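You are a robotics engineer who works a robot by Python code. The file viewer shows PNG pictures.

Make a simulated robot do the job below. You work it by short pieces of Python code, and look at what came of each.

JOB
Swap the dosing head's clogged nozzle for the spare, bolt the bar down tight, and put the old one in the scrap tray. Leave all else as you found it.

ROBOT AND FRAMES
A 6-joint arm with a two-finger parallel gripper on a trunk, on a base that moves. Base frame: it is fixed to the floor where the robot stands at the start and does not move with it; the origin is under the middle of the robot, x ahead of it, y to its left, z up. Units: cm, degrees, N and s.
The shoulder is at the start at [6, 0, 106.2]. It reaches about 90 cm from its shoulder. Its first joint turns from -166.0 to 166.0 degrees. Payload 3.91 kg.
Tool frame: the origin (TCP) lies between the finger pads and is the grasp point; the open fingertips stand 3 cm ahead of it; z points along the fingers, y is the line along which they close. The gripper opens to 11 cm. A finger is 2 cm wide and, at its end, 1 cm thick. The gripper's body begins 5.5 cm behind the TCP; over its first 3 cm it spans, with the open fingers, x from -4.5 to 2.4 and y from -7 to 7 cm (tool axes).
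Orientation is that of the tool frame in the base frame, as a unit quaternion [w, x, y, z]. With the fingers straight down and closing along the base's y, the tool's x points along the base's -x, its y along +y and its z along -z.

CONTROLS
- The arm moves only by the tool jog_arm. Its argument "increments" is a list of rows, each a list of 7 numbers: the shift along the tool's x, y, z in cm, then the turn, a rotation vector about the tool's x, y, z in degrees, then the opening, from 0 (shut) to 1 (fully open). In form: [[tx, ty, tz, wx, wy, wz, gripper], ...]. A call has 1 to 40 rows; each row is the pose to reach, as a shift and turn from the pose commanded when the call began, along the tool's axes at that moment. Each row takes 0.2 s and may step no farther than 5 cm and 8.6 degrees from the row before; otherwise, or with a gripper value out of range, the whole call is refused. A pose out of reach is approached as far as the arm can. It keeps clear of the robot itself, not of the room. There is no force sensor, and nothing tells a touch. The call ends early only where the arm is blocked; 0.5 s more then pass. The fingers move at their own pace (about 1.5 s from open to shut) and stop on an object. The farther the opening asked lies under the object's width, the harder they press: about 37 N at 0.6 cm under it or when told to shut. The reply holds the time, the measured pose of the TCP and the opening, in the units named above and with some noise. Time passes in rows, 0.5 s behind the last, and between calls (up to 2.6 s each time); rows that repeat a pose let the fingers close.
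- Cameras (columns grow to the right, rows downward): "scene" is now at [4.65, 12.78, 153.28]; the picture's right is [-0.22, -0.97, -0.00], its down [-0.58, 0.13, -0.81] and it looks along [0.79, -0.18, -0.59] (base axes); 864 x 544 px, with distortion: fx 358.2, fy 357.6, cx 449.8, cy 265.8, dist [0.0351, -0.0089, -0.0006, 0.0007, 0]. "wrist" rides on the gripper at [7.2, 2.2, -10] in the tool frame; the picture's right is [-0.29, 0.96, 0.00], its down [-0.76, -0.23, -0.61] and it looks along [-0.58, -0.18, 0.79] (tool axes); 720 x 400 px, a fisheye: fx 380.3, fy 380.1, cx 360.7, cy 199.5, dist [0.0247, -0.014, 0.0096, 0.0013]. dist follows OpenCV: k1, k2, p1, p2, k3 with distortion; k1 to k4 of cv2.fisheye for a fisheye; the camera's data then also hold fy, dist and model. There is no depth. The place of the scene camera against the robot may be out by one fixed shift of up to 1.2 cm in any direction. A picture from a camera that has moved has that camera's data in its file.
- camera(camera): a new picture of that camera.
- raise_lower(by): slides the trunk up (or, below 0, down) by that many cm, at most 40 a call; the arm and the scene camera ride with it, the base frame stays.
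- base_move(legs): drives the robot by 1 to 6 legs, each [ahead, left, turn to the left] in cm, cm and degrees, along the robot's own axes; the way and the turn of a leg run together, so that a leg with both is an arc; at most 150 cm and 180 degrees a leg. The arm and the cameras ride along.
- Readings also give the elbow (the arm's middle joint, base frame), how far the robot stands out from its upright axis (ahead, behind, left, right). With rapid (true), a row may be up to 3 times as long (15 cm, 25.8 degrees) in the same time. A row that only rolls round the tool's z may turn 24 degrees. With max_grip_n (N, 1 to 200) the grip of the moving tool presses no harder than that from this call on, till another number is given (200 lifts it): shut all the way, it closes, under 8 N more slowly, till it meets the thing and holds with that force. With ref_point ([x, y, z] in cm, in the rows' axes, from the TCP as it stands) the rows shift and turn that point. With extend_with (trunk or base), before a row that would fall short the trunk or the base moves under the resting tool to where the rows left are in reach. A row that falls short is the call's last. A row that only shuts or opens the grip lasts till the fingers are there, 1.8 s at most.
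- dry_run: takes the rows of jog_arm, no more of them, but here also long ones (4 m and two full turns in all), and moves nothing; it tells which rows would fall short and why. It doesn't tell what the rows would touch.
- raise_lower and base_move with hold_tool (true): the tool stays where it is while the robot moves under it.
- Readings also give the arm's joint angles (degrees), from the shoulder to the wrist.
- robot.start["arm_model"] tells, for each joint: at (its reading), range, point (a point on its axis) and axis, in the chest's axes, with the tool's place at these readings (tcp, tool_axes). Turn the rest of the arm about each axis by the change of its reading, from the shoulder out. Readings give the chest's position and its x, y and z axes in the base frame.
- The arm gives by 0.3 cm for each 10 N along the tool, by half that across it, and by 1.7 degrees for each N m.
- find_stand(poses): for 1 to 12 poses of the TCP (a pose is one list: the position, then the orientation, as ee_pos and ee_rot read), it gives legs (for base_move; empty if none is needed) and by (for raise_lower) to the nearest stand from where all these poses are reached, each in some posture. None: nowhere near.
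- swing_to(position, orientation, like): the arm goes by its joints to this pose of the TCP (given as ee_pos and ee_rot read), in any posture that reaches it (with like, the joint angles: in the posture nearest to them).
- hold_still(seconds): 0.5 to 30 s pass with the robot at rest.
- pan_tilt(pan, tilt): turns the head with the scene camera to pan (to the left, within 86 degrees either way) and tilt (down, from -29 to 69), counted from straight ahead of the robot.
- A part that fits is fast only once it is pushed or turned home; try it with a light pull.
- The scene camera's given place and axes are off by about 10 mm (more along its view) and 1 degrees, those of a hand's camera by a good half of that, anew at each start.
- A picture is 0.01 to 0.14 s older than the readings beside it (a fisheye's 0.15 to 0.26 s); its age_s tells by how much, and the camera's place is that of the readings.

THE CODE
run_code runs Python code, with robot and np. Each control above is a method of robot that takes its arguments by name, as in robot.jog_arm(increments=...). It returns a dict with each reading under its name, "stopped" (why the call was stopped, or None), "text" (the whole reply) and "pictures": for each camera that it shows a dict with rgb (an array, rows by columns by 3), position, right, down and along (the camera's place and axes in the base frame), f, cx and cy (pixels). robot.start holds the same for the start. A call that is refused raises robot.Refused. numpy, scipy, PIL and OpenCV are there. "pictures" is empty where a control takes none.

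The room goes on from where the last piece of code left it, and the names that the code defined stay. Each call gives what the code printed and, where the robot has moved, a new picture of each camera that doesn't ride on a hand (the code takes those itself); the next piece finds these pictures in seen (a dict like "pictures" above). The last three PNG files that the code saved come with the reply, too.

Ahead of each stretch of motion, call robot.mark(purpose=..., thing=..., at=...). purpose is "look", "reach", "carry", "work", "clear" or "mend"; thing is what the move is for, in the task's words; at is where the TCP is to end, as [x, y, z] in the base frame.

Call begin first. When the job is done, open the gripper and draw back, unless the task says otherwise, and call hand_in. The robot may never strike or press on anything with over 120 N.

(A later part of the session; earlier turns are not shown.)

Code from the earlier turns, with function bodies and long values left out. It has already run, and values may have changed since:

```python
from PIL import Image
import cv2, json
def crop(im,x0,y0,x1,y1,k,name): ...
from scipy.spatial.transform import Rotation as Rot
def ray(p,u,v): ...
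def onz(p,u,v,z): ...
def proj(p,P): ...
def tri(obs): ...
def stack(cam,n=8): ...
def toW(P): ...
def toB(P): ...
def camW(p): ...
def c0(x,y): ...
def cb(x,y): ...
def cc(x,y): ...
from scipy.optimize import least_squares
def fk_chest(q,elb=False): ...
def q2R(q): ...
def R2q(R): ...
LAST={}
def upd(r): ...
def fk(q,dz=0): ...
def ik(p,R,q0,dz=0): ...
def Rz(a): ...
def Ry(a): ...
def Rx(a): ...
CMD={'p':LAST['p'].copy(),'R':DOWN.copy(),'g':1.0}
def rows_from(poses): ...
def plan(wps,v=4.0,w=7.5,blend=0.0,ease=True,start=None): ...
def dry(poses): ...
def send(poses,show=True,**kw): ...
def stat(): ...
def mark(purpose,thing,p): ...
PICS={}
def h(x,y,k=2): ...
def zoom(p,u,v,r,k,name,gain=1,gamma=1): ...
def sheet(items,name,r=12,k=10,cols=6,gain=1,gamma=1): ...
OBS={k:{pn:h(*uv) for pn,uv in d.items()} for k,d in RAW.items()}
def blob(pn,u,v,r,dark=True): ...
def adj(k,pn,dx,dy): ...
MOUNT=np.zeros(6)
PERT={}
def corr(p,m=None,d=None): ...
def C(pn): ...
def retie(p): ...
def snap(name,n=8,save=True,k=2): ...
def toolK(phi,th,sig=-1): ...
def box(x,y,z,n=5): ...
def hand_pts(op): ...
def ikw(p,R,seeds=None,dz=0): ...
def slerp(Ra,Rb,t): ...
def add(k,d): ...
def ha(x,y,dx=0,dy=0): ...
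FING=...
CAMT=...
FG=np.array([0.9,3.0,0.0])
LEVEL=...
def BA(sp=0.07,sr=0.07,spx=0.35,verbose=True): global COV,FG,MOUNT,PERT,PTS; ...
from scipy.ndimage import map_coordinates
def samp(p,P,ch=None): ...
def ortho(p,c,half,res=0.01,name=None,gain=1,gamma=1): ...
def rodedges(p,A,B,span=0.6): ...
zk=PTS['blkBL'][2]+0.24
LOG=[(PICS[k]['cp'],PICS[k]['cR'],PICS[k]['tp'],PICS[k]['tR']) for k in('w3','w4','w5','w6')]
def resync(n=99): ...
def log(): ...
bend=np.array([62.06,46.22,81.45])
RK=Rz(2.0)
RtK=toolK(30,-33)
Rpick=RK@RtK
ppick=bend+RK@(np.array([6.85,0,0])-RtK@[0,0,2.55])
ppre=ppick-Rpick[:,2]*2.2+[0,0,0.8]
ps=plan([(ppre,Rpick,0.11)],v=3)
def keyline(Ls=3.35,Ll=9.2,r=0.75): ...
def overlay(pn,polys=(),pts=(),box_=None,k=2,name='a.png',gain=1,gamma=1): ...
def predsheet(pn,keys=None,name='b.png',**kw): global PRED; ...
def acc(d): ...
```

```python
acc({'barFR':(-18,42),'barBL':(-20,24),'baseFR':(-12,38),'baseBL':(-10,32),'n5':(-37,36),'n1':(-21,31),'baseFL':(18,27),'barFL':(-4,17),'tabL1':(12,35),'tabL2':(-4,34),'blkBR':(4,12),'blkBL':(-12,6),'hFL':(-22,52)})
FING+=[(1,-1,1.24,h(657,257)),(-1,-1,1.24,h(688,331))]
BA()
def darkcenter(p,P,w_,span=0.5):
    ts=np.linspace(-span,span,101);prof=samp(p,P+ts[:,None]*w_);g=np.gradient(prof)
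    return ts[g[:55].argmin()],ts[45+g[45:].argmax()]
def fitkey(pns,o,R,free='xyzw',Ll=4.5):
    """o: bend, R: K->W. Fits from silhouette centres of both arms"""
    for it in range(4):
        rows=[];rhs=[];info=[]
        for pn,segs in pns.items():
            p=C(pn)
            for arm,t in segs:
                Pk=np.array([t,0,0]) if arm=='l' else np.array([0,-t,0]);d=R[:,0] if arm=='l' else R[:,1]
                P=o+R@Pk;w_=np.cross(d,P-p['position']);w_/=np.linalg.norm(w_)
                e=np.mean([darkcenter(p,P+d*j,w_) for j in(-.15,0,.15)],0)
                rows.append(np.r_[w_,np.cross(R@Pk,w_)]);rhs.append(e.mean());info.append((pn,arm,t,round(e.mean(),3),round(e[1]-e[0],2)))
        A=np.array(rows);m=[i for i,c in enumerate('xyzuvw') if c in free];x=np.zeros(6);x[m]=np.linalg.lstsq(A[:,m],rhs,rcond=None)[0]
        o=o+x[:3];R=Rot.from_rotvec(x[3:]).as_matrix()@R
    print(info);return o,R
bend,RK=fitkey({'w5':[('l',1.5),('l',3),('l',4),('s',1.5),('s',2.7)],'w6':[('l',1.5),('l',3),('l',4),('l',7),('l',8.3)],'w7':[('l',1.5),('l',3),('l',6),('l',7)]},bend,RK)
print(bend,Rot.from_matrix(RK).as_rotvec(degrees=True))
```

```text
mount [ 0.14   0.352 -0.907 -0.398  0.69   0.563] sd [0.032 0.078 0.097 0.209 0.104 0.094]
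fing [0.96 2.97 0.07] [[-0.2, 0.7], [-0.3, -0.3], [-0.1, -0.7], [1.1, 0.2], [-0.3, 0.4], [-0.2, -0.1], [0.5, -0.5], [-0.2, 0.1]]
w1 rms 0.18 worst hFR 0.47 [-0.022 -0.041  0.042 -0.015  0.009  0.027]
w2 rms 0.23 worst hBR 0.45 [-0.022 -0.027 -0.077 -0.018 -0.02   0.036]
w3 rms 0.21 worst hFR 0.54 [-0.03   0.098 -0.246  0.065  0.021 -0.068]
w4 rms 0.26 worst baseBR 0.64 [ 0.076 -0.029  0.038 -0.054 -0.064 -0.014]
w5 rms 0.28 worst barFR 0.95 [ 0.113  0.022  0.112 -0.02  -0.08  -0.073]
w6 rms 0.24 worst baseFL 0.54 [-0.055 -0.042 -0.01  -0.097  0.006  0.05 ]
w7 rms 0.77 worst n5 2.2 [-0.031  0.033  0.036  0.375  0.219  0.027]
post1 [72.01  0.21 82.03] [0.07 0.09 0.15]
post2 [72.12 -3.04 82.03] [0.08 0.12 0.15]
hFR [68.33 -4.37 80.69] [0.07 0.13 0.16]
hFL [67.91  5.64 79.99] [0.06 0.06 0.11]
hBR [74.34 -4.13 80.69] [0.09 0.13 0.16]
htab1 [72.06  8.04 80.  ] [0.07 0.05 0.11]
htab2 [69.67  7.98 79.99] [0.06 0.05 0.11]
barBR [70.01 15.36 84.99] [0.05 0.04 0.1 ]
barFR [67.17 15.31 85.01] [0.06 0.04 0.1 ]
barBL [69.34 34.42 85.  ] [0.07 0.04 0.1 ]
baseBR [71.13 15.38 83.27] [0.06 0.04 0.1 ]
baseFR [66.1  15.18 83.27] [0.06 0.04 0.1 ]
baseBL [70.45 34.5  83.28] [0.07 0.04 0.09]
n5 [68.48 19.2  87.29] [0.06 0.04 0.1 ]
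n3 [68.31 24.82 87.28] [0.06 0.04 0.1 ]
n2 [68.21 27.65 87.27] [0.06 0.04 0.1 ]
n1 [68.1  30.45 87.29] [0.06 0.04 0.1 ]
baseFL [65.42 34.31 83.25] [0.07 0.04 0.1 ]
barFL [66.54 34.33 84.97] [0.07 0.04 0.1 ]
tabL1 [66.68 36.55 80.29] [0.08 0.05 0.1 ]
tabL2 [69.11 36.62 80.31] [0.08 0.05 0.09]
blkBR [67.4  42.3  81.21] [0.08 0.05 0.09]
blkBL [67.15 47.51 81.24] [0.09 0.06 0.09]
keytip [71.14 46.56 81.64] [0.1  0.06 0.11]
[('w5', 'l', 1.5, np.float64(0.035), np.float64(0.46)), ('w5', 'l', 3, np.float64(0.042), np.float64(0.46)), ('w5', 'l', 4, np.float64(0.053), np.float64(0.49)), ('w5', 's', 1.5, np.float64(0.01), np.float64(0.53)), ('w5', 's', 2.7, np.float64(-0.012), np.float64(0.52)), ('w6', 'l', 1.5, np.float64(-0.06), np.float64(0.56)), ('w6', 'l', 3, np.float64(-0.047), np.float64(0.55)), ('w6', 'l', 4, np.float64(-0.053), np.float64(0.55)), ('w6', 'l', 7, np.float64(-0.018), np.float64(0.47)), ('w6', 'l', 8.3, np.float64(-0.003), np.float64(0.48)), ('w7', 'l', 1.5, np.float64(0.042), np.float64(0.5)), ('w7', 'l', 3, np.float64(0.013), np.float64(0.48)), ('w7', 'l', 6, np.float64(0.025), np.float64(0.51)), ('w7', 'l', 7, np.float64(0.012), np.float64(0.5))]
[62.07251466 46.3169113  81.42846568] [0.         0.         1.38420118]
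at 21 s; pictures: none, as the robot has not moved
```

```python
def shift(a,b,box_):
    x0,y0,x1,y1=box_;A=a[y0:y1,x0:x1].astype(np.float32).mean(2);B=b[y0:y1,x0:x1].astype(np.float32).mean(2)
    M=np.eye(2,3,dtype=np.float32);cv2.findTransformECC(A,B,M,cv2.MOTION_TRANSLATION,(3,100,1e-6),None,1);return M[:,2].round(2)
snap('w7b',n=12,save=False)
print(PICS['w7b']['gpos'],PICS['w7']['gpos'],PICS['w7b']['age_s'])
for b in((20,20,220,140),(220,2,400,100),(530,120,680,195)): print(shift(PICS['w7']['rgb'],PICS['w7b']['rgb'],b))
fr=[robot.camera(camera='wrist')['pictures']['wrist']['rgb'] for _ in range(3)]
print(shift(fr[0],fr[1],(20,20,220,140)),np.std(fr[0].astype(float)-fr[1])/1.41)
```

```text
[54.54742202 52.17119273 88.43      ] [54.54742202 52.17119273 88.43      ] 0.228
[ 0. -0.]
[0. 0.]
[ 0. -0.]
[ 0. -0.] 0.9516152287799633
at 21 s; pictures: none, as the robot has not moved
```

```python
upd(robot.hold_still(seconds=0.5));stat();log()
snap('w7b',n=12,save=False)
for b in((20,20,220,140),(220,2,400,100),(530,120,680,195)): print(shift(PICS['w7']['rgb'],PICS['w7b']['rgb'],b))
print(PICS['w7b']['gpos'],PICS['w7']['gpos'],PICS['w7b']['position'],PICS['w7']['position'])
```

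```text
t 21.2 p [66.25 48.38 85.63] dp [-0.    0.02 -0.07] dR [ 0.07 -0.01  0.24] grip 1.24 q [-54.9  56.1   0.   86.  -57.   54.9  84.9]
[ 0.87 -2.27]
[-5.51  1.27]
[-2.21  1.66]
[54.55645565 52.13628723 88.47      ] [54.54742202 52.17119273 88.43      ] [54.60816409 52.06006619 88.39856433] [54.60445111 52.10748989 88.36200086]
at 21 s; pictures: scene
```

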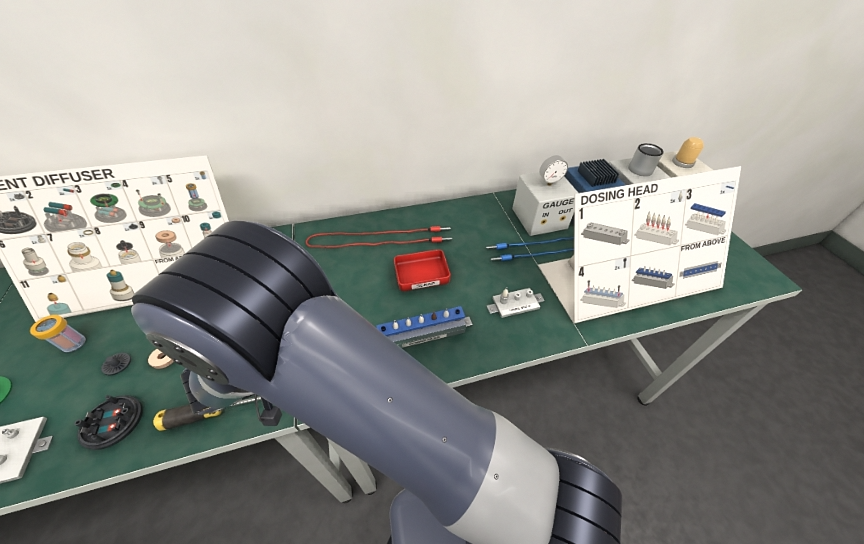

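```python
def track(pa,pb,uv,guess=None,r=7):
    A=PICS[pa]['rgb'].astype(np.float32);B=PICS[pb]['rgb'].astype(np.float32)
    T=cv2.getRectSubPix(A,(2*r+1,2*r+1),tuple(map(float,uv)));g=np.array(guess if guess is not None else uv,float)
    S=cv2.getRectSubPix(B,(2*r+17,2*r+17),tuple(map(float,g)));m=cv2.matchTemplate(S,T,cv2.TM_CCOEFF_NORMED);j,i=np.unravel_index(m.argmax(),m.shape);g=g+[i-8,j-8]
    def f(x):
        S=cv2.getRectSubPix(B,(2*r+1,2*r+1),(float(x[0]),float(x[1])));return (S*x[2]+x[3]-T).ravel().astype(float)
    o=least_squares(f,[*g,1,0],diff_step=[1e-3/ max(g[0],1)*50,1e-3/max(g[1],1)*50,1e-2,1],x_scale=[1,1,.1,10]);return tuple(o.x[:2])
for k in OBS:
    if 'w7' in OBS[k]:
        OBS[k]['w7b']=track('w7','w7b',OBS[k]['w7'],r=6);print(k,np.subtract(OBS[k]['w7b'],OBS[k]['w7']).round(2));del OBS[k]['w7']
LOOSE={'w1','w3','w4','w5','w6','w7'}
import inspect
def BA(spx=0.35,verbose=True):
    global MOUNT,PERT,PTS,COV,FG
    ks=[k for k in OBS if len(OBS[k])>1];pns=sorted({pn for k in ks for pn in OBS[k]})
    X0=np.array([tri([(C(pn),*uv) for pn,uv in OBS[k].items()])[0] for k in ks])
    idx={pn:[i for i,k in enumerate(ks) if pn in OBS[k]] for pn in pns}
    ob={pn:np.array([OBS[ks[i]][pn] for i in idx[pn]]) for pn in pns}
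    SG=np.array([[.2]*3+[.35]*3 if pn in LOOSE else [.06]*3+[.08]*3 for pn in pns])
    n=9+6*len(pns);lv=[[ks.index(k) for k in g if k in ks] for g in LEVEL]
    def f(x,det=False):
        m=x[:6];fg=x[6:9];D=x[9:n].reshape(-1,6);X=x[n:].reshape(-1,3);res=[m[:3]/0.6,m[3:]/0.6,(fg-[0.9,3,0])/[.15,.1,.05],(D/SG).ravel()]
        for g in lv:
            if len(g)>1: res.append((X[g,2]-X[g,2].mean())/0.02)
        e=proj(corr(CAMT,m),[[a*fg[0],b*(o/2+fg[2]),fg[1]] for a,b,o,uv in FING])-np.array([f_[3] for f_ in FING]);res.append(e.ravel()/0.7)
        if det: print('fing',fg.round(2),np.abs(e).max().round(1))
        for j,pn in enumerate(pns):
            e=proj(corr(PICS[pn],m,D[j]),X[idx[pn]])-ob[pn]
            if det: print(pn,'rms',np.sqrt((e**2).mean()).round(2),'worst',ks[idx[pn][np.abs(e).max(1).argmax()]],np.abs(e).max().round(2),D[j].round(3))
            res.append(e.ravel()/spx)
        return np.concatenate(res)
    o=least_squares(f,np.r_[MOUNT,FG,np.concatenate([PERT.get(pn,np.zeros(6)) for pn in pns]),X0.ravel()],loss='soft_l1',f_scale=2)
    x=o.x;MOUNT=x[:6];FG=x[6:9];PERT.update({pn:x[9+6*j:15+6*j] for j,pn in enumerate(pns)});PTS=dict(zip(ks,x[n:].reshape(-1,3)))
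    COV=np.linalg.inv(o.jac.T@o.jac);sd=np.sqrt(np.diag(COV))
    print('mount',MOUNT.round(3),'sd',sd[:6].round(3))
    f(x,True)
    if verbose:
        for i,k in enumerate(ks): print(k,PTS[k].round(2),sd[n+3*i:][:3].round(2))
BA()
KV={'w5':[('l',1.5),('l',3),('l',4),('s',1.5),('s',2.7)],'w6':[('l',1.5),('l',3),('l',4),('l',7),('l',8.3)],'w7b':[('l',1.5),('l',3),('l',6),('l',7)]}
bend,RK=fitkey(KV,bend,RK)
print(bend,Rot.from_matrix(RK).as_rotvec(degrees=True))
```

```text
hFL [ 2.11 -3.68]
barFR [ 1.74 -2.97]
barBL [-8.01 -7.34]
baseFR [ 2.04 -3.8 ]
baseBL [ 3.26 -3.87]
n5 [ 2.25 -2.98]
n1 [ 0.32 -1.94]
baseFL [-2.08 -0.86]
barFL [-0.87 -1.23]
tabL1 [-2.08 -1.5 ]
tabL2 [-2.37 -2.44]
blkBR [-3.24 -0.38]
blkBL [-4.91  0.2 ]
mount [ 0.223  0.246 -0.865 -0.687  0.439  0.372] sd [0.047 0.093 0.108 0.28  0.159 0.109]
fing [0.97 3.   0.06] 0.9
w1 rms 0.15 worst hFR 0.31 [-0.005 -0.003  0.137 -0.009 -0.017  0.015]
w2 rms 0.25 worst hFL 0.54 [ 0.002 -0.011 -0.025 -0.023 -0.03   0.007]
w3 rms 0.19 worst hFR 0.47 [-0.013  0.115 -0.184  0.211  0.049 -0.101]
w4 rms 0.26 worst barFR 0.75 [ 0.04   0.015  0.046 -0.047 -0.345 -0.088]
w5 rms 0.23 worst barFR 0.81 [ 0.125 -0.069  0.015  0.092 -0.152 -0.074]
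w6 rms 0.3 worst baseBL 0.89 [ 0.063 -0.247 -0.118 -0.156  0.179 -0.058]
w7b rms 2.04 worst barBL 8.14 [-0.021  0.026  0.033  0.017  0.039 -0.001]
post1 [72.01  0.26 82.19] [0.09 0.12 0.16]
post2 [72.13 -2.99 82.19] [0.09 0.15 0.16]
hFR [68.36 -4.31 80.87] [0.09 0.17 0.19]
hFL [67.97  5.61 79.99] [0.08 0.08 0.11]
hBR [74.34 -4.08 80.88] [0.11 0.17 0.19]
htab1 [72.1   8.03 80.06] [0.08 0.07 0.12]
htab2 [69.71  7.98 80.05] [0.08 0.07 0.12]
barBR [70.03 15.36 85.02] [0.07 0.05 0.1 ]
barFR [67.19 15.34 85.04] [0.07 0.06 0.1 ]
barBL [69.32 34.3  85.02] [0.08 0.07 0.1 ]
baseBR [71.16 15.37 83.28] [0.07 0.06 0.1 ]
baseFR [66.14 15.18 83.26] [0.07 0.06 0.1 ]
baseBL [70.47 34.39 83.26] [0.09 0.07 0.1 ]
n5 [68.46 19.22 87.33] [0.07 0.06 0.1 ]
n3 [68.28 24.81 87.32] [0.07 0.06 0.1 ]
n2 [68.18 27.61 87.31] [0.07 0.06 0.1 ]
n1 [68.07 30.38 87.33] [0.08 0.06 0.1 ]
baseFL [65.44 34.19 83.29] [0.08 0.06 0.1 ]
barFL [66.54 34.22 85.01] [0.08 0.07 0.1 ]
tabL1 [66.69 36.4  80.36] [0.09 0.07 0.1 ]
tabL2 [69.08 36.45 80.39] [0.09 0.07 0.09]
blkBR [67.4  42.1  81.29] [0.1  0.07 0.1 ]
blkBL [67.15 47.25 81.32] [0.11 0.07 0.1 ]
keytip [71.15 46.3  81.62] [0.12 0.08 0.11]
[('w5', 'l', 1.5, np.float64(0.027), np.float64(0.45)), ('w5', 'l', 3, np.float64(0.035), np.float64(0.44)), ('w5', 'l', 4, np.float64(0.042), np.float64(0.48)), ('w5', 's', 1.5, np.float64(0.007), np.float64(0.53)), ('w5', 's', 2.7, np.float64(-0.008), np.float64(0.52)), ('w6', 'l', 1.5, np.float64(-0.03), np.float64(0.55)), ('w6', 'l', 3, np.float64(-0.037), np.float64(0.55)), ('w6', 'l', 4, np.float64(-0.038), np.float64(0.54)), ('w6', 'l', 7, np.float64(-0.027), np.float64(0.46)), ('w6', 'l', 8.3, np.float64(-0.015), np.float64(0.48)), ('w7b', 'l', 1.5, np.float64(0.003), np.float64(0.5)), ('w7b', 'l', 3, np.float64(0.003),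 np.float64(0.5)), ('w7b', 'l', 6, np.float64(0.02), np.float64(0.49)), ('w7b', 'l', 7, np.float64(0.042), np.float64(0.5))]
[62.12216867 46.03983755 81.50423284] [0.         0.         1.63747322]
at 21 s; pictures: none, as the robot has not moved
```

```python
predsheet('w7b',[k for k in OBS if 'w7b' in OBS[k]],gain=1.3,gamma=.8,cols=5)
overlay('w7b',[bend+keyline()@RK.T],list(PTS.values()),(0,0,420,200),3.5,gain=1.5,gamma=.8);
```

```text
at 21 s; pictures: b.png, a.png
```

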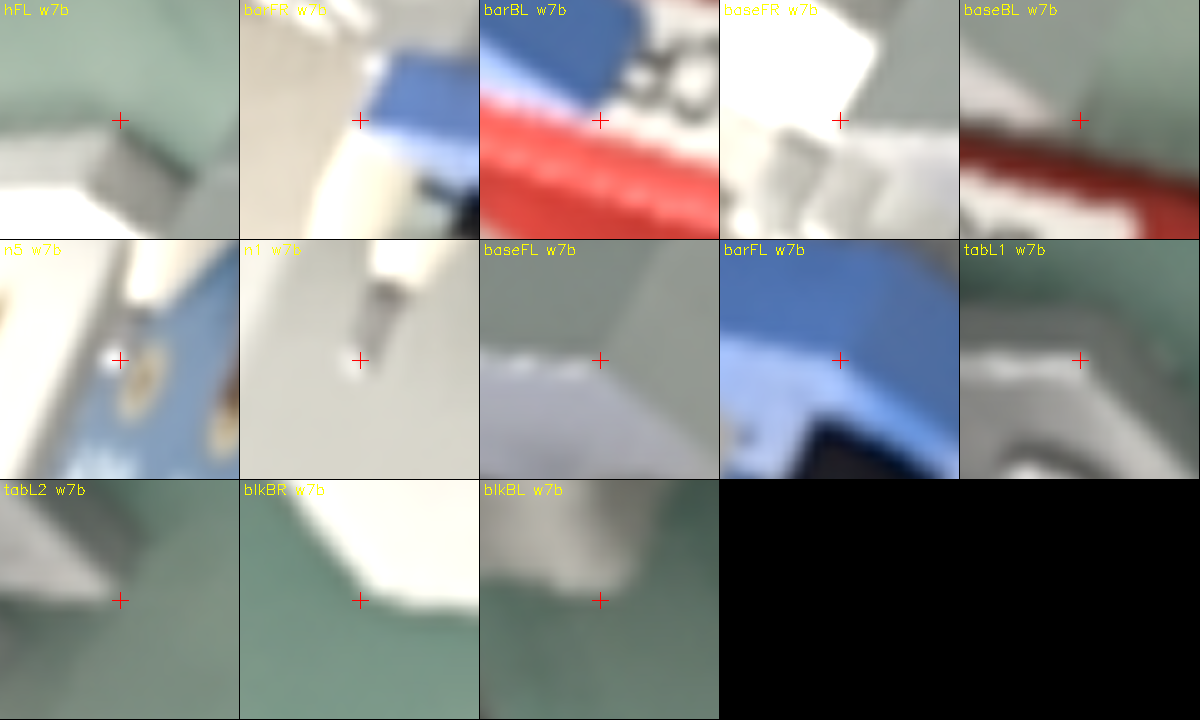

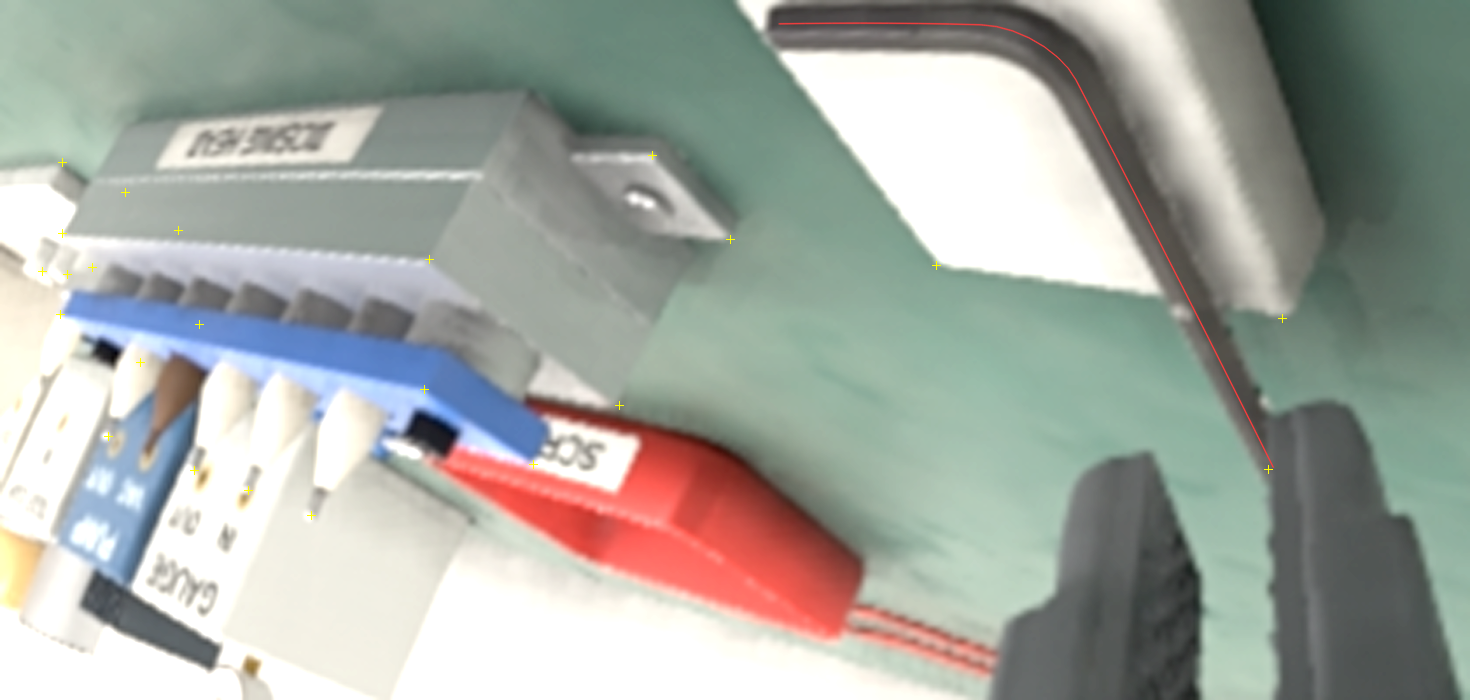

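```python
acc({'hFL':(-5,5),'barFR':(2,6),'barBL':(-7,-8),'baseFR':(0,5),'baseBL':(-6,2),'n5':(-6,-2),'n1':(-4,2),'baseFL':(0,0),'barFL':(-3,0),'tabL1':(0,-2),'tabL2':(-2,0),'blkBR':(3,-3),'blkBL':(2,-3)})
BA(verbose=False)
bend,RK=fitkey(KV,bend,RK);print(bend,Rot.from_matrix(RK).as_rotvec(degrees=True))
Rpick=RK@RtK
ppick=bend+RK@(np.array([6.85,0,0])-RtK@[0,0,2.5])
print({k:round((ppick+v@Rpick.T)[:,2].min(),2) for k,v in hand_pts(1.1).items()})
def hold(ps,n=2): return list(ps)+[ps[-1]]*n
ps=hold(plan([(ppick-Rpick[:,2]*1.0,Rpick,0.105),(ppick,Rpick,0.1)],v=1.2,blend=.3))
mark('reach','hex key',ppick)
send(ps);log();snap('w8',n=12,save=False)
overlay('w8',[bend+keyline()@RK.T],list(PTS.values()),(0,0,420,200),3.5,gain=1.5,gamma=.8);
```

```text
mount [ 0.209  0.306 -0.856 -0.456  0.489  0.346] sd [0.046 0.087 0.108 0.252 0.156 0.103]
fing [0.96 3.   0.06] 1.0
w1 rms 0.15 worst hFR 0.33 [-0.011 -0.002  0.122 -0.013  0.021  0.02 ]
w2 rms 0.24 worst hFL 0.46 [-0.006 -0.011 -0.023 -0.022 -0.025  0.008]
w3 rms 0.19 worst hFR 0.47 [ 0.002  0.099 -0.189  0.255  0.089 -0.103]
w4 rms 0.27 worst barFR 0.97 [ 0.063  0.005  0.052 -0.074 -0.292 -0.097]
w5 rms 0.2 worst barFR 0.64 [ 0.136 -0.055  0.026  0.053 -0.143 -0.123]
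w6 rms 0.18 worst n1 0.41 [ 0.044 -0.239 -0.102 -0.123  0.163 -0.039]
w7b rms 0.32 worst barBL 0.92 [-0.014  0.026  0.031  0.016  0.034  0.008]
[('w5', 'l', 1.5, np.float64(0.03), np.float64(0.45)), ('w5', 'l', 3, np.float64(0.03), np.float64(0.45)), ('w5', 'l', 4, np.float64(0.037), np.float64(0.49)), ('w5', 's', 1.5, np.float64(0.007), np.float64(0.53)), ('w5', 's', 2.7, np.float64(-0.007), np.float64(0.51)), ('w6', 'l', 1.5, np.float64(-0.027), np.float64(0.55)), ('w6', 'l', 3, np.float64(-0.03), np.float64(0.55)), ('w6', 'l', 4, np.float64(-0.037), np.float64(0.54)), ('w6', 'l', 7, np.float64(-0.027), np.float64(0.46)), ('w6', 'l', 8.3, np.float64(-0.013), np.float64(0.47)), ('w7b', 'l', 1.5, np.float64(-0.002), np.float64(0.5)), ('w7b', 'l', 3, np.float64(0.003), np.float64(0.5)), ('w7b', 'l', 6, np.float64(0.022), np.float64(0.48)), ('w7b', 'l', 7, np.float64(0.043), np.float64(0.5))]
[62.08879789 46.04342875 81.51516343] [0.         0.         1.73071389]
{'fing': np.float64(79.91), 'body': np.float64(82.69), 'back': np.float64(84.12), 'cam': np.float64(82.78)}
t 22.7 p [67.41 47.47 83.42] dp [-0.13  0.22  0.09] dR [0.18 0.19 0.15] grip 1.23 q [-53.   59.1   0.   85.3 -59.2  52.8  86.7]
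at 23 s; pictures: scene, a.png
```

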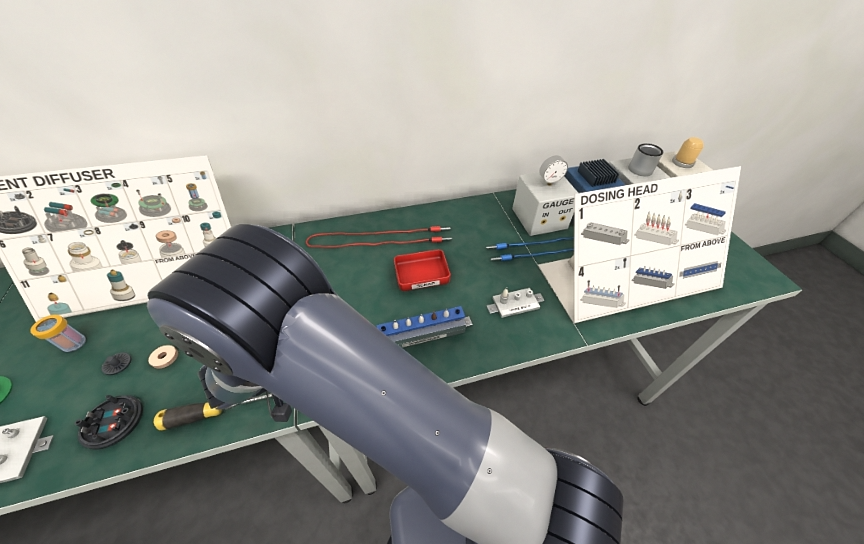

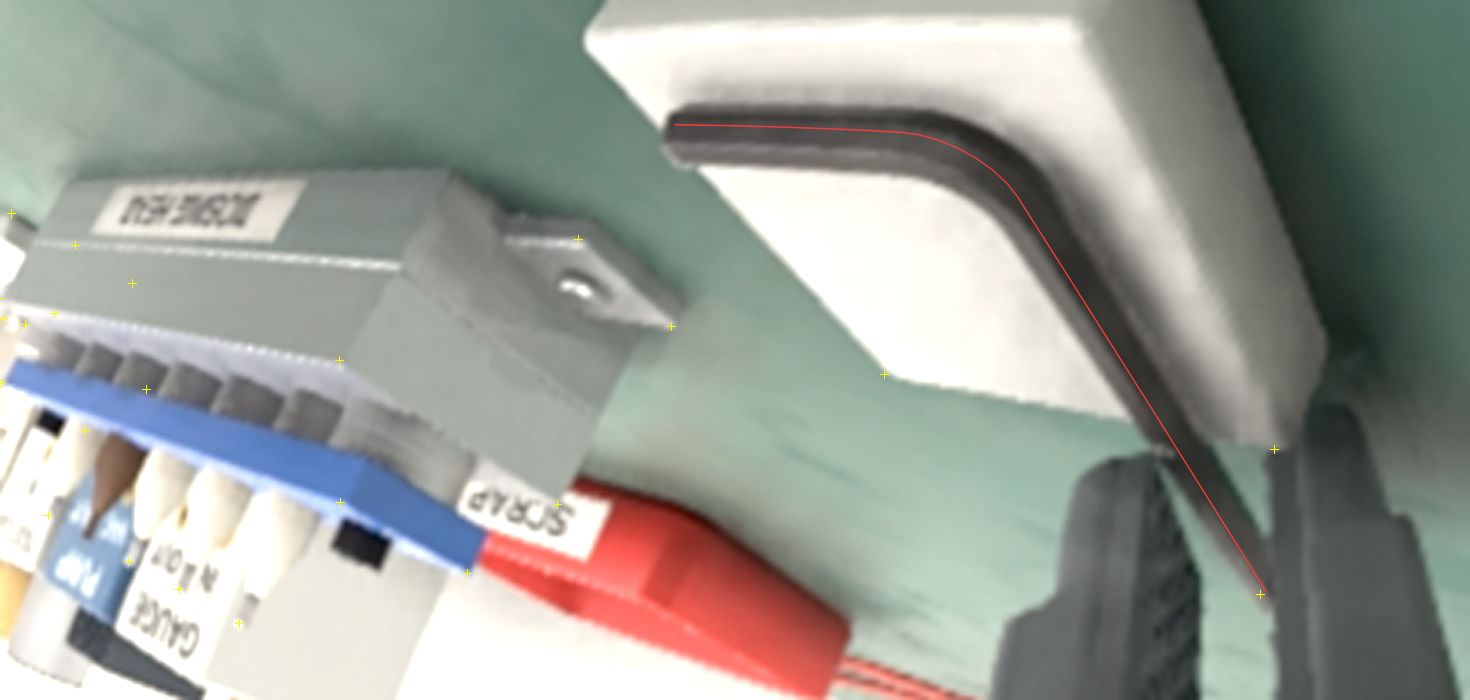

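```python
predsheet('w8',['barFR','barBL','baseFR','baseBL','n1','n2','baseFL','barFL','tabL1','tabL2','blkBR','blkBL'],gain=1.3,gamma=.8,cols=6)
zoom(PICS['w8'],205,40,26,20,'a.png',gain=2.2,gamma=.8);
```

```text
at 23 s; pictures: b.png, a.png
```

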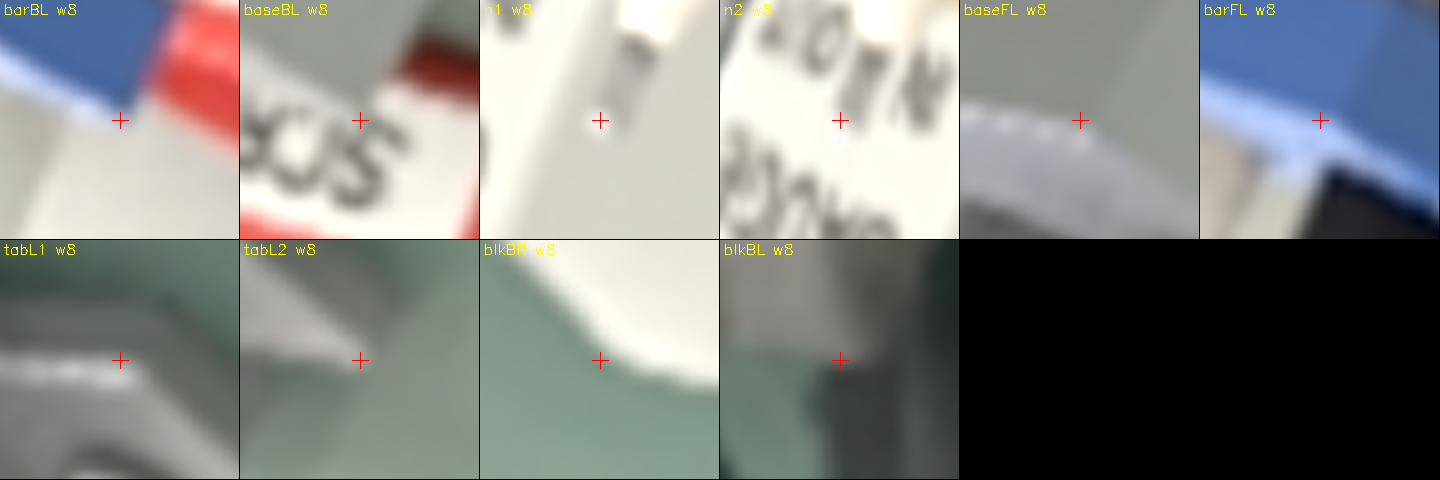

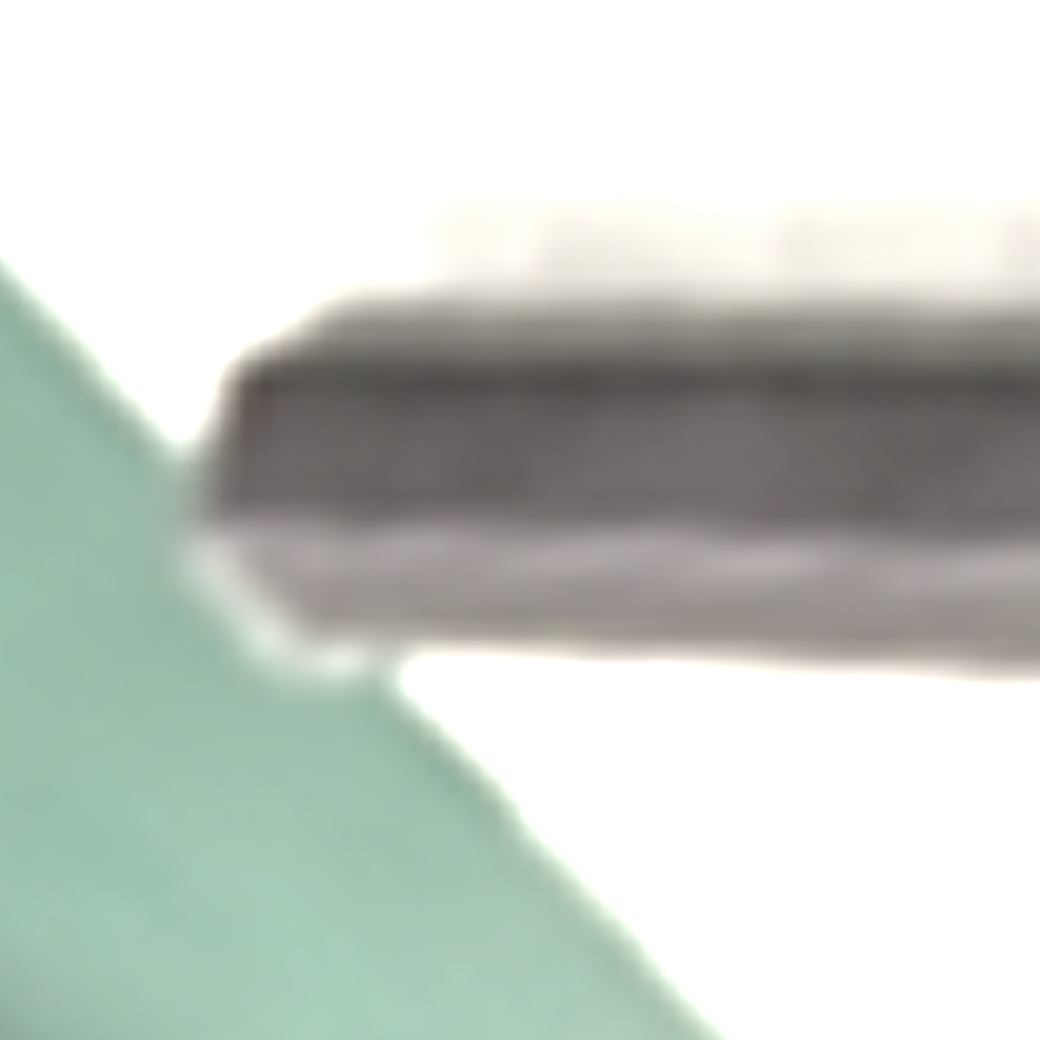

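```python
acc({'barBL':(4,-2),'n1':(0,2),'baseFL':(10,8),'barFL':(10,4),'tabL1':(14,6),'tabL2':(12,0),'blkBR':(14,4),'blkBL':(5,4)})
BA(verbose=False)
KV['w8']=[('l',1.5),('l',2.5),('l',3.5),('s',1.3),('s',2),('s',2.7)]
bend,RK=fitkey(KV,bend,RK);print(bend,Rot.from_matrix(RK).as_rotvec(degrees=True))
def tool(pn):
    p=PICS[pn];d=PERT.get(pn,np.zeros(6));return p['tp']+d[:3],Rot.from_rotvec(np.radians(d[3:])).as_matrix()@p['tR']
tp,tR=tool('w8')
print('grip pt in tool',tR.T@(bend+RK@[6.85,0,0]-tp))
for L in(3.3,3.35,3.4,3.45): print(L,proj(C('w8'),bend+RK@[0,-L,0]))
```

```text
mount [ 0.209  0.284 -0.872 -0.568  0.485  0.378] sd [0.044 0.084 0.106 0.24  0.146 0.097]
fing [0.96 2.99 0.06] 1.0
w1 rms 0.15 worst hFR 0.32 [-0.006 -0.001  0.122 -0.005 -0.001  0.007]
w2 rms 0.24 worst hFL 0.5 [ 0.003 -0.013 -0.028 -0.018 -0.029 -0.   ]
w3 rms 0.19 worst hFR 0.47 [-0.001  0.104 -0.194  0.241  0.065 -0.114]
w4 rms 0.28 worst barFR 0.98 [ 0.062  0.01   0.029 -0.089 -0.359 -0.128]
w5 rms 0.2 worst barFR 0.63 [ 0.154 -0.072 -0.006  0.034 -0.217 -0.149]
w6 rms 0.23 worst n1 0.58 [ 0.077 -0.253 -0.107 -0.13   0.137 -0.07 ]
w7b rms 0.29 worst barBL 0.79 [ 0.003  0.038  0.032  0.016  0.028 -0.008]
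w8 rms 0.21 worst n1 0.49 [-0.031 -0.008  0.008 -0.005  0.017  0.019]
[('w5', 'l', 1.5, np.float64(0.018), np.float64(0.45)), ('w5', 'l', 3, np.float64(0.02), np.float64(0.45)), ('w5', 'l', 4, np.float64(0.027), np.float64(0.48)), ('w5', 's', 1.5, np.float64(0.032), np.float64(0.52)), ('w5', 's', 2.7, np.float64(0.015), np.float64(0.52)), ('w6', 'l', 1.5, np.float64(-0.028), np.float64(0.54)), ('w6', 'l', 3, np.float64(-0.037), np.float64(0.55)), ('w6', 'l', 4, np.float64(-0.037), np.float64(0.55)), ('w6', 'l', 7, np.float64(-0.027), np.float64(0.46)), ('w6', 'l', 8.3, np.float64(-0.013), np.float64(0.47)), ('w7b', 'l', 1.5, np.float64(0.002), np.float64(0.5)), ('w7b', 'l', 3, np.float64(0.003), np.float64(0.5)), ('w7b', 'l', 6, np.float64(0.023), np.float64(0.48)), ('w7b', 'l', 7, np.float64(0.043), np.float64(0.51)), ('w8', 'l', 1.5, np.float64(-0.018), np.float64(0.49)), ('w8', 'l', 2.5, np.float64(0.08), np.float64(0.67)), ('w8', 'l', 3.5, np.float64(-0.01), np.float64(0.48)), ('w8', 's', 1.3, np.float64(-0.023), np.float64(0.55)), ('w8', 's', 2, np.float64(-0.027), np.float64(0.55)), ('w8', 's', 2.7, np.float64(-0.03), np.float64(0.55))]
[62.174631   46.04183192 81.49695072] [0.         0.         1.65961712]
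grip pt in tool [-0.09326293 -0.15118463  2.81074578]
3.3 [[195.76819954  36.81207358]]
3.35 [[194.69438849  36.79201623]]
3.4 [[193.62659769  36.77284242]]
3.45 [[192.56479152  36.75453901]]
at 23 s; pictures: none, as the robot has not moved
```

```python
p1=CMD['p']+Rpick@[0,-0.15,0.27]
ps=[(CMD['p']+Rpick@[0,-0.12,0.1],Rpick,0.075),(p1,Rpick,0.075),(p1,Rpick,0.075),(p1,Rpick,0.0),(p1,Rpick,0.0)]
send(ps);snap('w9',n=12,save=False)
overlay('w9',[bend+keyline(3.4)@RK.T],list(PTS.values()),(0,0,420,200),3.5,gain=1.5,gamma=.8);
```

```text
t 24.0 p [67.64 47.   83.35] dp [-0.06 -0.02  0.14] dR [-0.29  0.24  0.22] grip 0.4 q [-52.5  59.3   0.   85.2 -59.3  52.8  86. ]
at 24 s; pictures: scene, a.png
```

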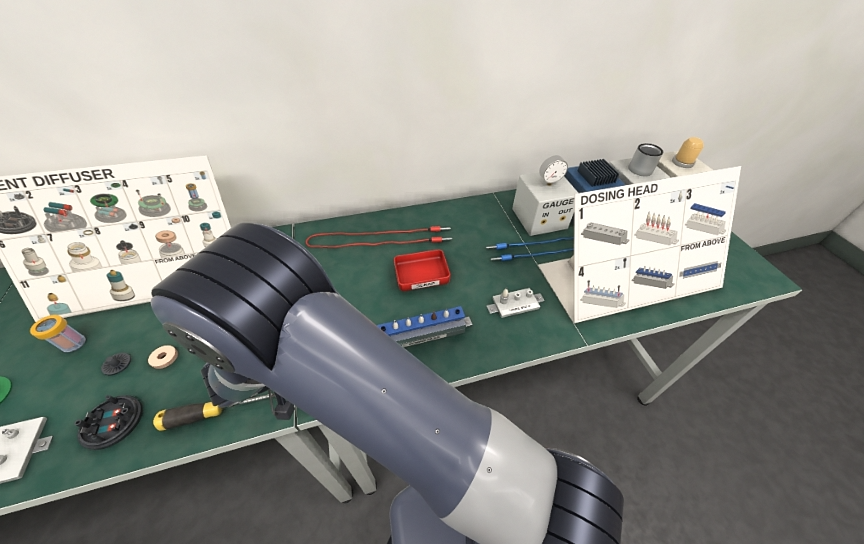

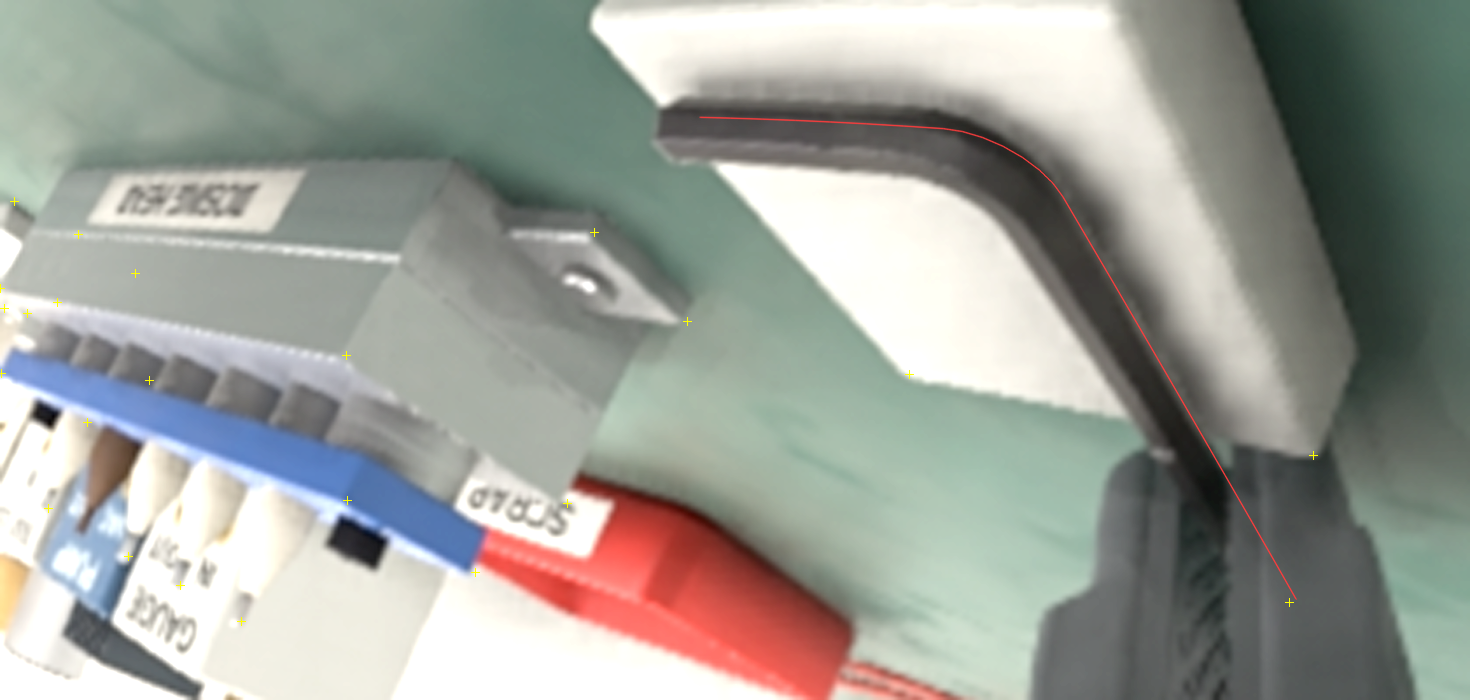

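```python
def camT(pn):
    q=corr(CAMT);q['rgb']=PICS[pn]['rgb'];return q
def keyT(x):
    # x: theta, grip z at tool x=0, distance bend..grip, phi, y offset, out-of-plane
    R=Rx(0)@Rot.from_euler('z',x[5],degrees=True).as_matrix()@toolK(x[3],x[0]).T
    return np.array([0,x[4],x[1]])-R@[x[2],0,0],R
def edges_rod(p,o,R,segs,span=0.5):
    out=[]
    for arm,t in segs:
        Pk=np.array([t,0,0]) if arm=='l' else np.array([0,-t,0]);d=R[:,0] if arm=='l' else R[:,1]
        P=o+R@Pk;w_=np.cross(d,P-p['position']);w_/=np.linalg.norm(w_)
        e=np.mean([darkcenter(p,P+d*j,w_,span) for j in(-.1,0,.1)],0);out.append((arm,t,P+w_*e.mean(),e[1]-e[0]))
    return out
tp,tR=tool('w8');o8,R8=tR.T@(bend-tp),tR.T@RK
def hexlines(o,R,Ls=3.4,af=0.47,top=0.8):
    L=[];r=af/np.sqrt(3)
    V=[np.array([r*np.cos(a),0,r*np.sin(a)]) for a in np.radians(np.arange(0,361,60))]
    L.append([o+R@(v+[0,-Ls,0]) for v in V])
    for v in V[:6]: L.append([o+R@(v+[0,-Ls,0]),o+R@(v+[0,-top,0])])
    return L
def overT(pn,polys,box_,k,name='a.png',**kw):
    tp,tR=tool(pn);return overlay(pn,[np.array(P)@tR.T+tp for P in polys],(),box_,k,name,**kw)
for pn in('w8','w9'):
    print([(a,t,(R8.T@(P-o8)).round(3),round(wd,2)) for a,t,P,wd in edges_rod(camT(pn),o8,R8,[('l',1.3),('l',2),('l',3),('l',4),('s',1.3),('s',2),('s',2.7)])])
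Image.fromarray(np.vstack([overT(pn,hexlines(o8,R8)+[o8+keyline()@R8.T],(175,10,395,120),6,None,gain=2,gamma=.8) for pn in('w8','w9')])).save('a.png')
BL=(PTS['barFL']+PTS['barBL'])/2;BR=(PTS['barFR']+PTS['barBR'])/2
for nm,pns in(('L',('w5','w4','w6')),('R',('w4','w5'))):
    print(nm,[onz(C(pn),*uv,85.5).round(2) for pn,uv in zip(pns,{'L':[(344.2,101.4),h(1232,54),h(301,273)],'R':[(341,99),h(170,217)]}[nm])])
tipT=o8+R8@[0,-3.4,0];print('tipT',tipT)
for dz in(0,8):
  for nm,B,als in(('L',[67.95,33.1,85.2],(170,185,215,245,255)),('R',[68.6,16.5,85.2],(250,258,290,318,350))):
    for al in als:
        R=Rz(al)@Rx(90)@R8.T;p=np.array(B)-R@tipT
        print(dz,nm,al,[q.round(0) for q in ikw(p,R,dz=dz)])
```

```text
[('l', 1.3, array([ 1.3  ,  0.019, -0.021]), np.float64(0.58)), ('l', 2, array([ 2.   ,  0.02 , -0.023]), np.float64(0.57)), ('l', 3, array([ 3.   , -0.008,  0.009]), np.float64(0.48)), ('l', 4, array([ 4.   ,  0.001, -0.001]), np.float64(0.48)), ('s', 1.3, array([ 0.013, -1.3  ,  0.017]), np.float64(0.55)), ('s', 2, array([ 0.016, -2.   ,  0.021]), np.float64(0.55)), ('s', 2.7, array([ 0.017, -2.7  ,  0.023]), np.float64(0.56))]
[('l', 1.3, array([ 1.3  ,  0.051, -0.059]), np.float64(0.68)), ('l', 2, array([ 2.   ,  0.054, -0.062]), np.float64(0.67)), ('l', 3, array([ 3.   , -0.002,  0.003]), np.float64(0.49)), ('l', 4, array([ 4., -0., -0.]), np.float64(0.49)), ('s', 1.3, array([ 0.008, -1.3  ,  0.011]), np.float64(0.56)), ('s', 2, array([ 0.003, -2.   ,  0.004]), np.float64(0.56)), ('s', 2.7, array([-0.003, -2.7  , -0.004]), np.float64(0.57))]
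L [array([67.99, 32.95, 85.5 ]), array([67.99, 32.91, 85.5 ]), array([67.97, 32.98, 85.5 ])]
R [array([68.58, 16.62, 85.5 ]), array([68.54, 16.73, 85.5 ])]
tipT [ 6.58769574 -3.06451024  0.49561614]
0 L 170 []
0 L 185 [array([ -36.,   67.,    0.,   66.,  -22.,  110., -125.]), array([ -36.,   67.,    0.,   66.,  158., -110.,   55.])]
0 L 215 [array([ -42.,   60.,    0.,   83.,  -41.,   93., -133.]), array([-42.,  60.,   0.,  83., 139., -93.,  47.])]
0 L 245 [array([ -45.,   54.,    0.,  102.,  -65.,   74., -132.]), array([-45.,  54.,   0., 102., 115., -74.,  48.])]
0 L 255 [array([ -45.,   52.,    0.,  108.,  -76.,   69., -129.]), array([-45.,  52.,   0., 108., 104., -69.,  51.])]
0 R 250 [array([ -20.,   50.,    0.,  120.,  -99.,   63., -118.]), array([-20.,  50.,   0., 120.,  81., -63.,  62.])]
0 R 258 [array([ -17.,   50.,    0.,  124., -112.,   63., -114.]), array([-17.,  50.,   0., 124.,  68., -63.,  66.])]
0 R 290 [array([  5.,  50.,   0., 130.,  12., -65.,  72.])]
0 R 318 [array([  22.,   50.,    0.,  123.,  144.,   59., -103.]), array([ 22.,  50.,   0., 123., -36., -59.,  77.])]
0 R 350 [array([ 28.,  53.,   0., 106.,  98.,  61., -84.]), array([ 28.,  53.,   0., 106., -82., -61.,  96.])]
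8 L 170 [array([ -32.,   80.,    0.,   53.,  -11.,  111., -117.])]
8 L 185 [array([ -36.,   77.,    0.,   61.,  -21.,  105., -123.]), array([ -36.,   77.,    0.,   61.,  159., -105.,   57.])]
8 L 215 [array([ -42.,   71.,    0.,   79.,  -41.,   88., -129.]), array([-42.,  71.,   0.,  79., 139., -88.,  51.])]
8 L 245 [array([ -45.,   67.,    0.,   97.,  -67.,   71., -124.]), array([-45.,  67.,   0.,  97., 113., -71.,  56.])]
8 L 255 [array([ -45.,   66.,    0.,  103.,  -79.,   67., -120.]), array([-45.,  66.,   0., 103., 101., -67.,  60.])]
8 R 250 [array([ -20.,   66.,    0.,  115., -104.,   66., -107.]), array([-20.,  66.,   0., 115.,  76., -66.,  73.])]
8 R 258 [array([ -17.,   66.,    0.,  118., -117.,   67., -103.]), array([-17.,  66.,   0., 118.,  63., -67.,  77.])]
8 R 290 [array([  5.,  68.,   0., 123.,  11., -76.,  75.])]
8 R 318 [array([  22.,   66.,    0.,  117.,  147.,   68., -109.]), array([ 22.,  66.,   0., 117., -33., -68.,  71.])]
8 R 350 [array([ 28.,  66.,   0., 101., 102.,  62., -94.]), array([ 28.,  66.,   0., 101., -78., -62.,  86.])]
at 24 s; pictures: a.png
```

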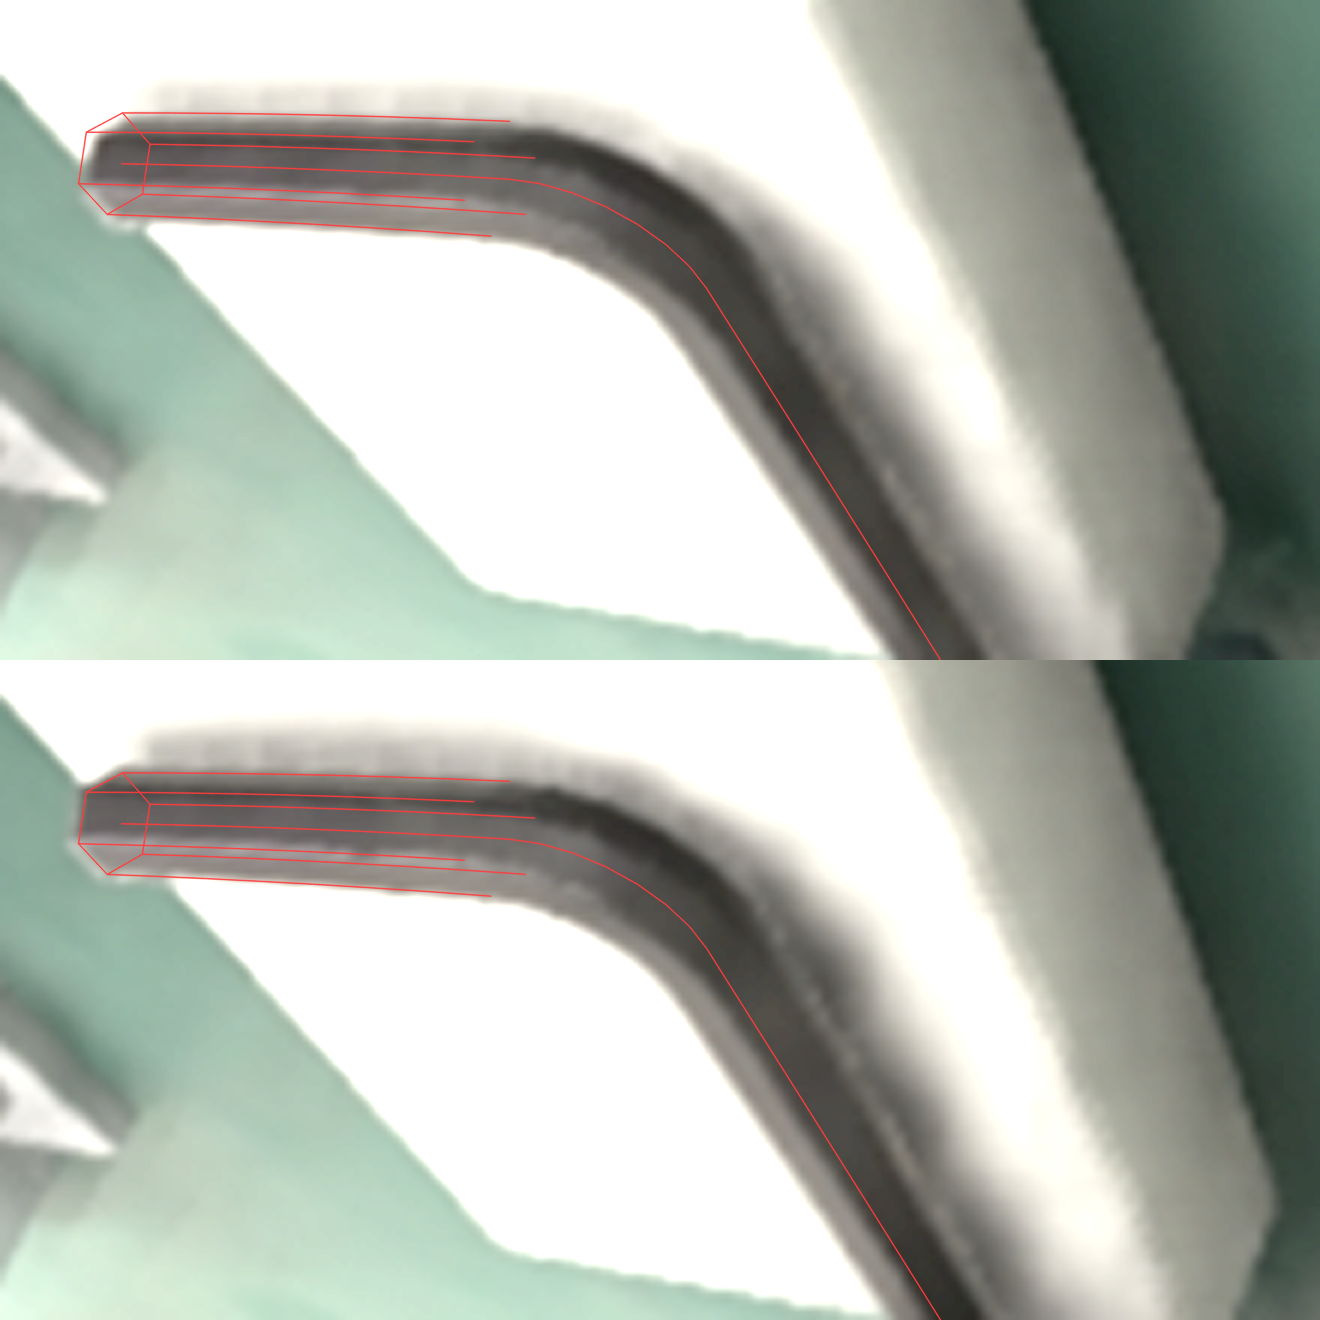

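```python
BOLT={'L':np.array([67.99,32.95,85.55]),'R':np.array([68.57,16.65,85.55])}
def orthoB(pn,c,half=0.8,res=0.004,lo=5,hi=60,hexa=None,af=0.5):
    im=ortho(C(pn),c,(half,half),res).astype(float)[...,0]
    im=(np.clip((im-lo)/(hi-lo),0,1)*255).astype(np.uint8);im=np.dstack([im]*3).copy();m=half/res
    if hexa is not None:
        a=np.radians(hexa+np.arange(0,361,60));r=af/np.sqrt(3)/res
        cv2.polylines(im,[(np.stack([m-r*np.sin(a),m-r*np.cos(a)],1)*16).astype(np.int32)],False,(255,60,60),1,cv2.LINE_AA,4)
    cv2.putText(im,pn,(3,14),0,.5,(255,0,0),1);return im
Image.fromarray(np.vstack([np.hstack([orthoB(pn,BOLT['L'],hi=45) for pn in('w5','w4','w6')]),np.hstack([orthoB(pn,BOLT['R'],hi=45) for pn in('w4','w5','w2')])])).save('a.png')
```

```text
at 24 s; pictures: a.png
```

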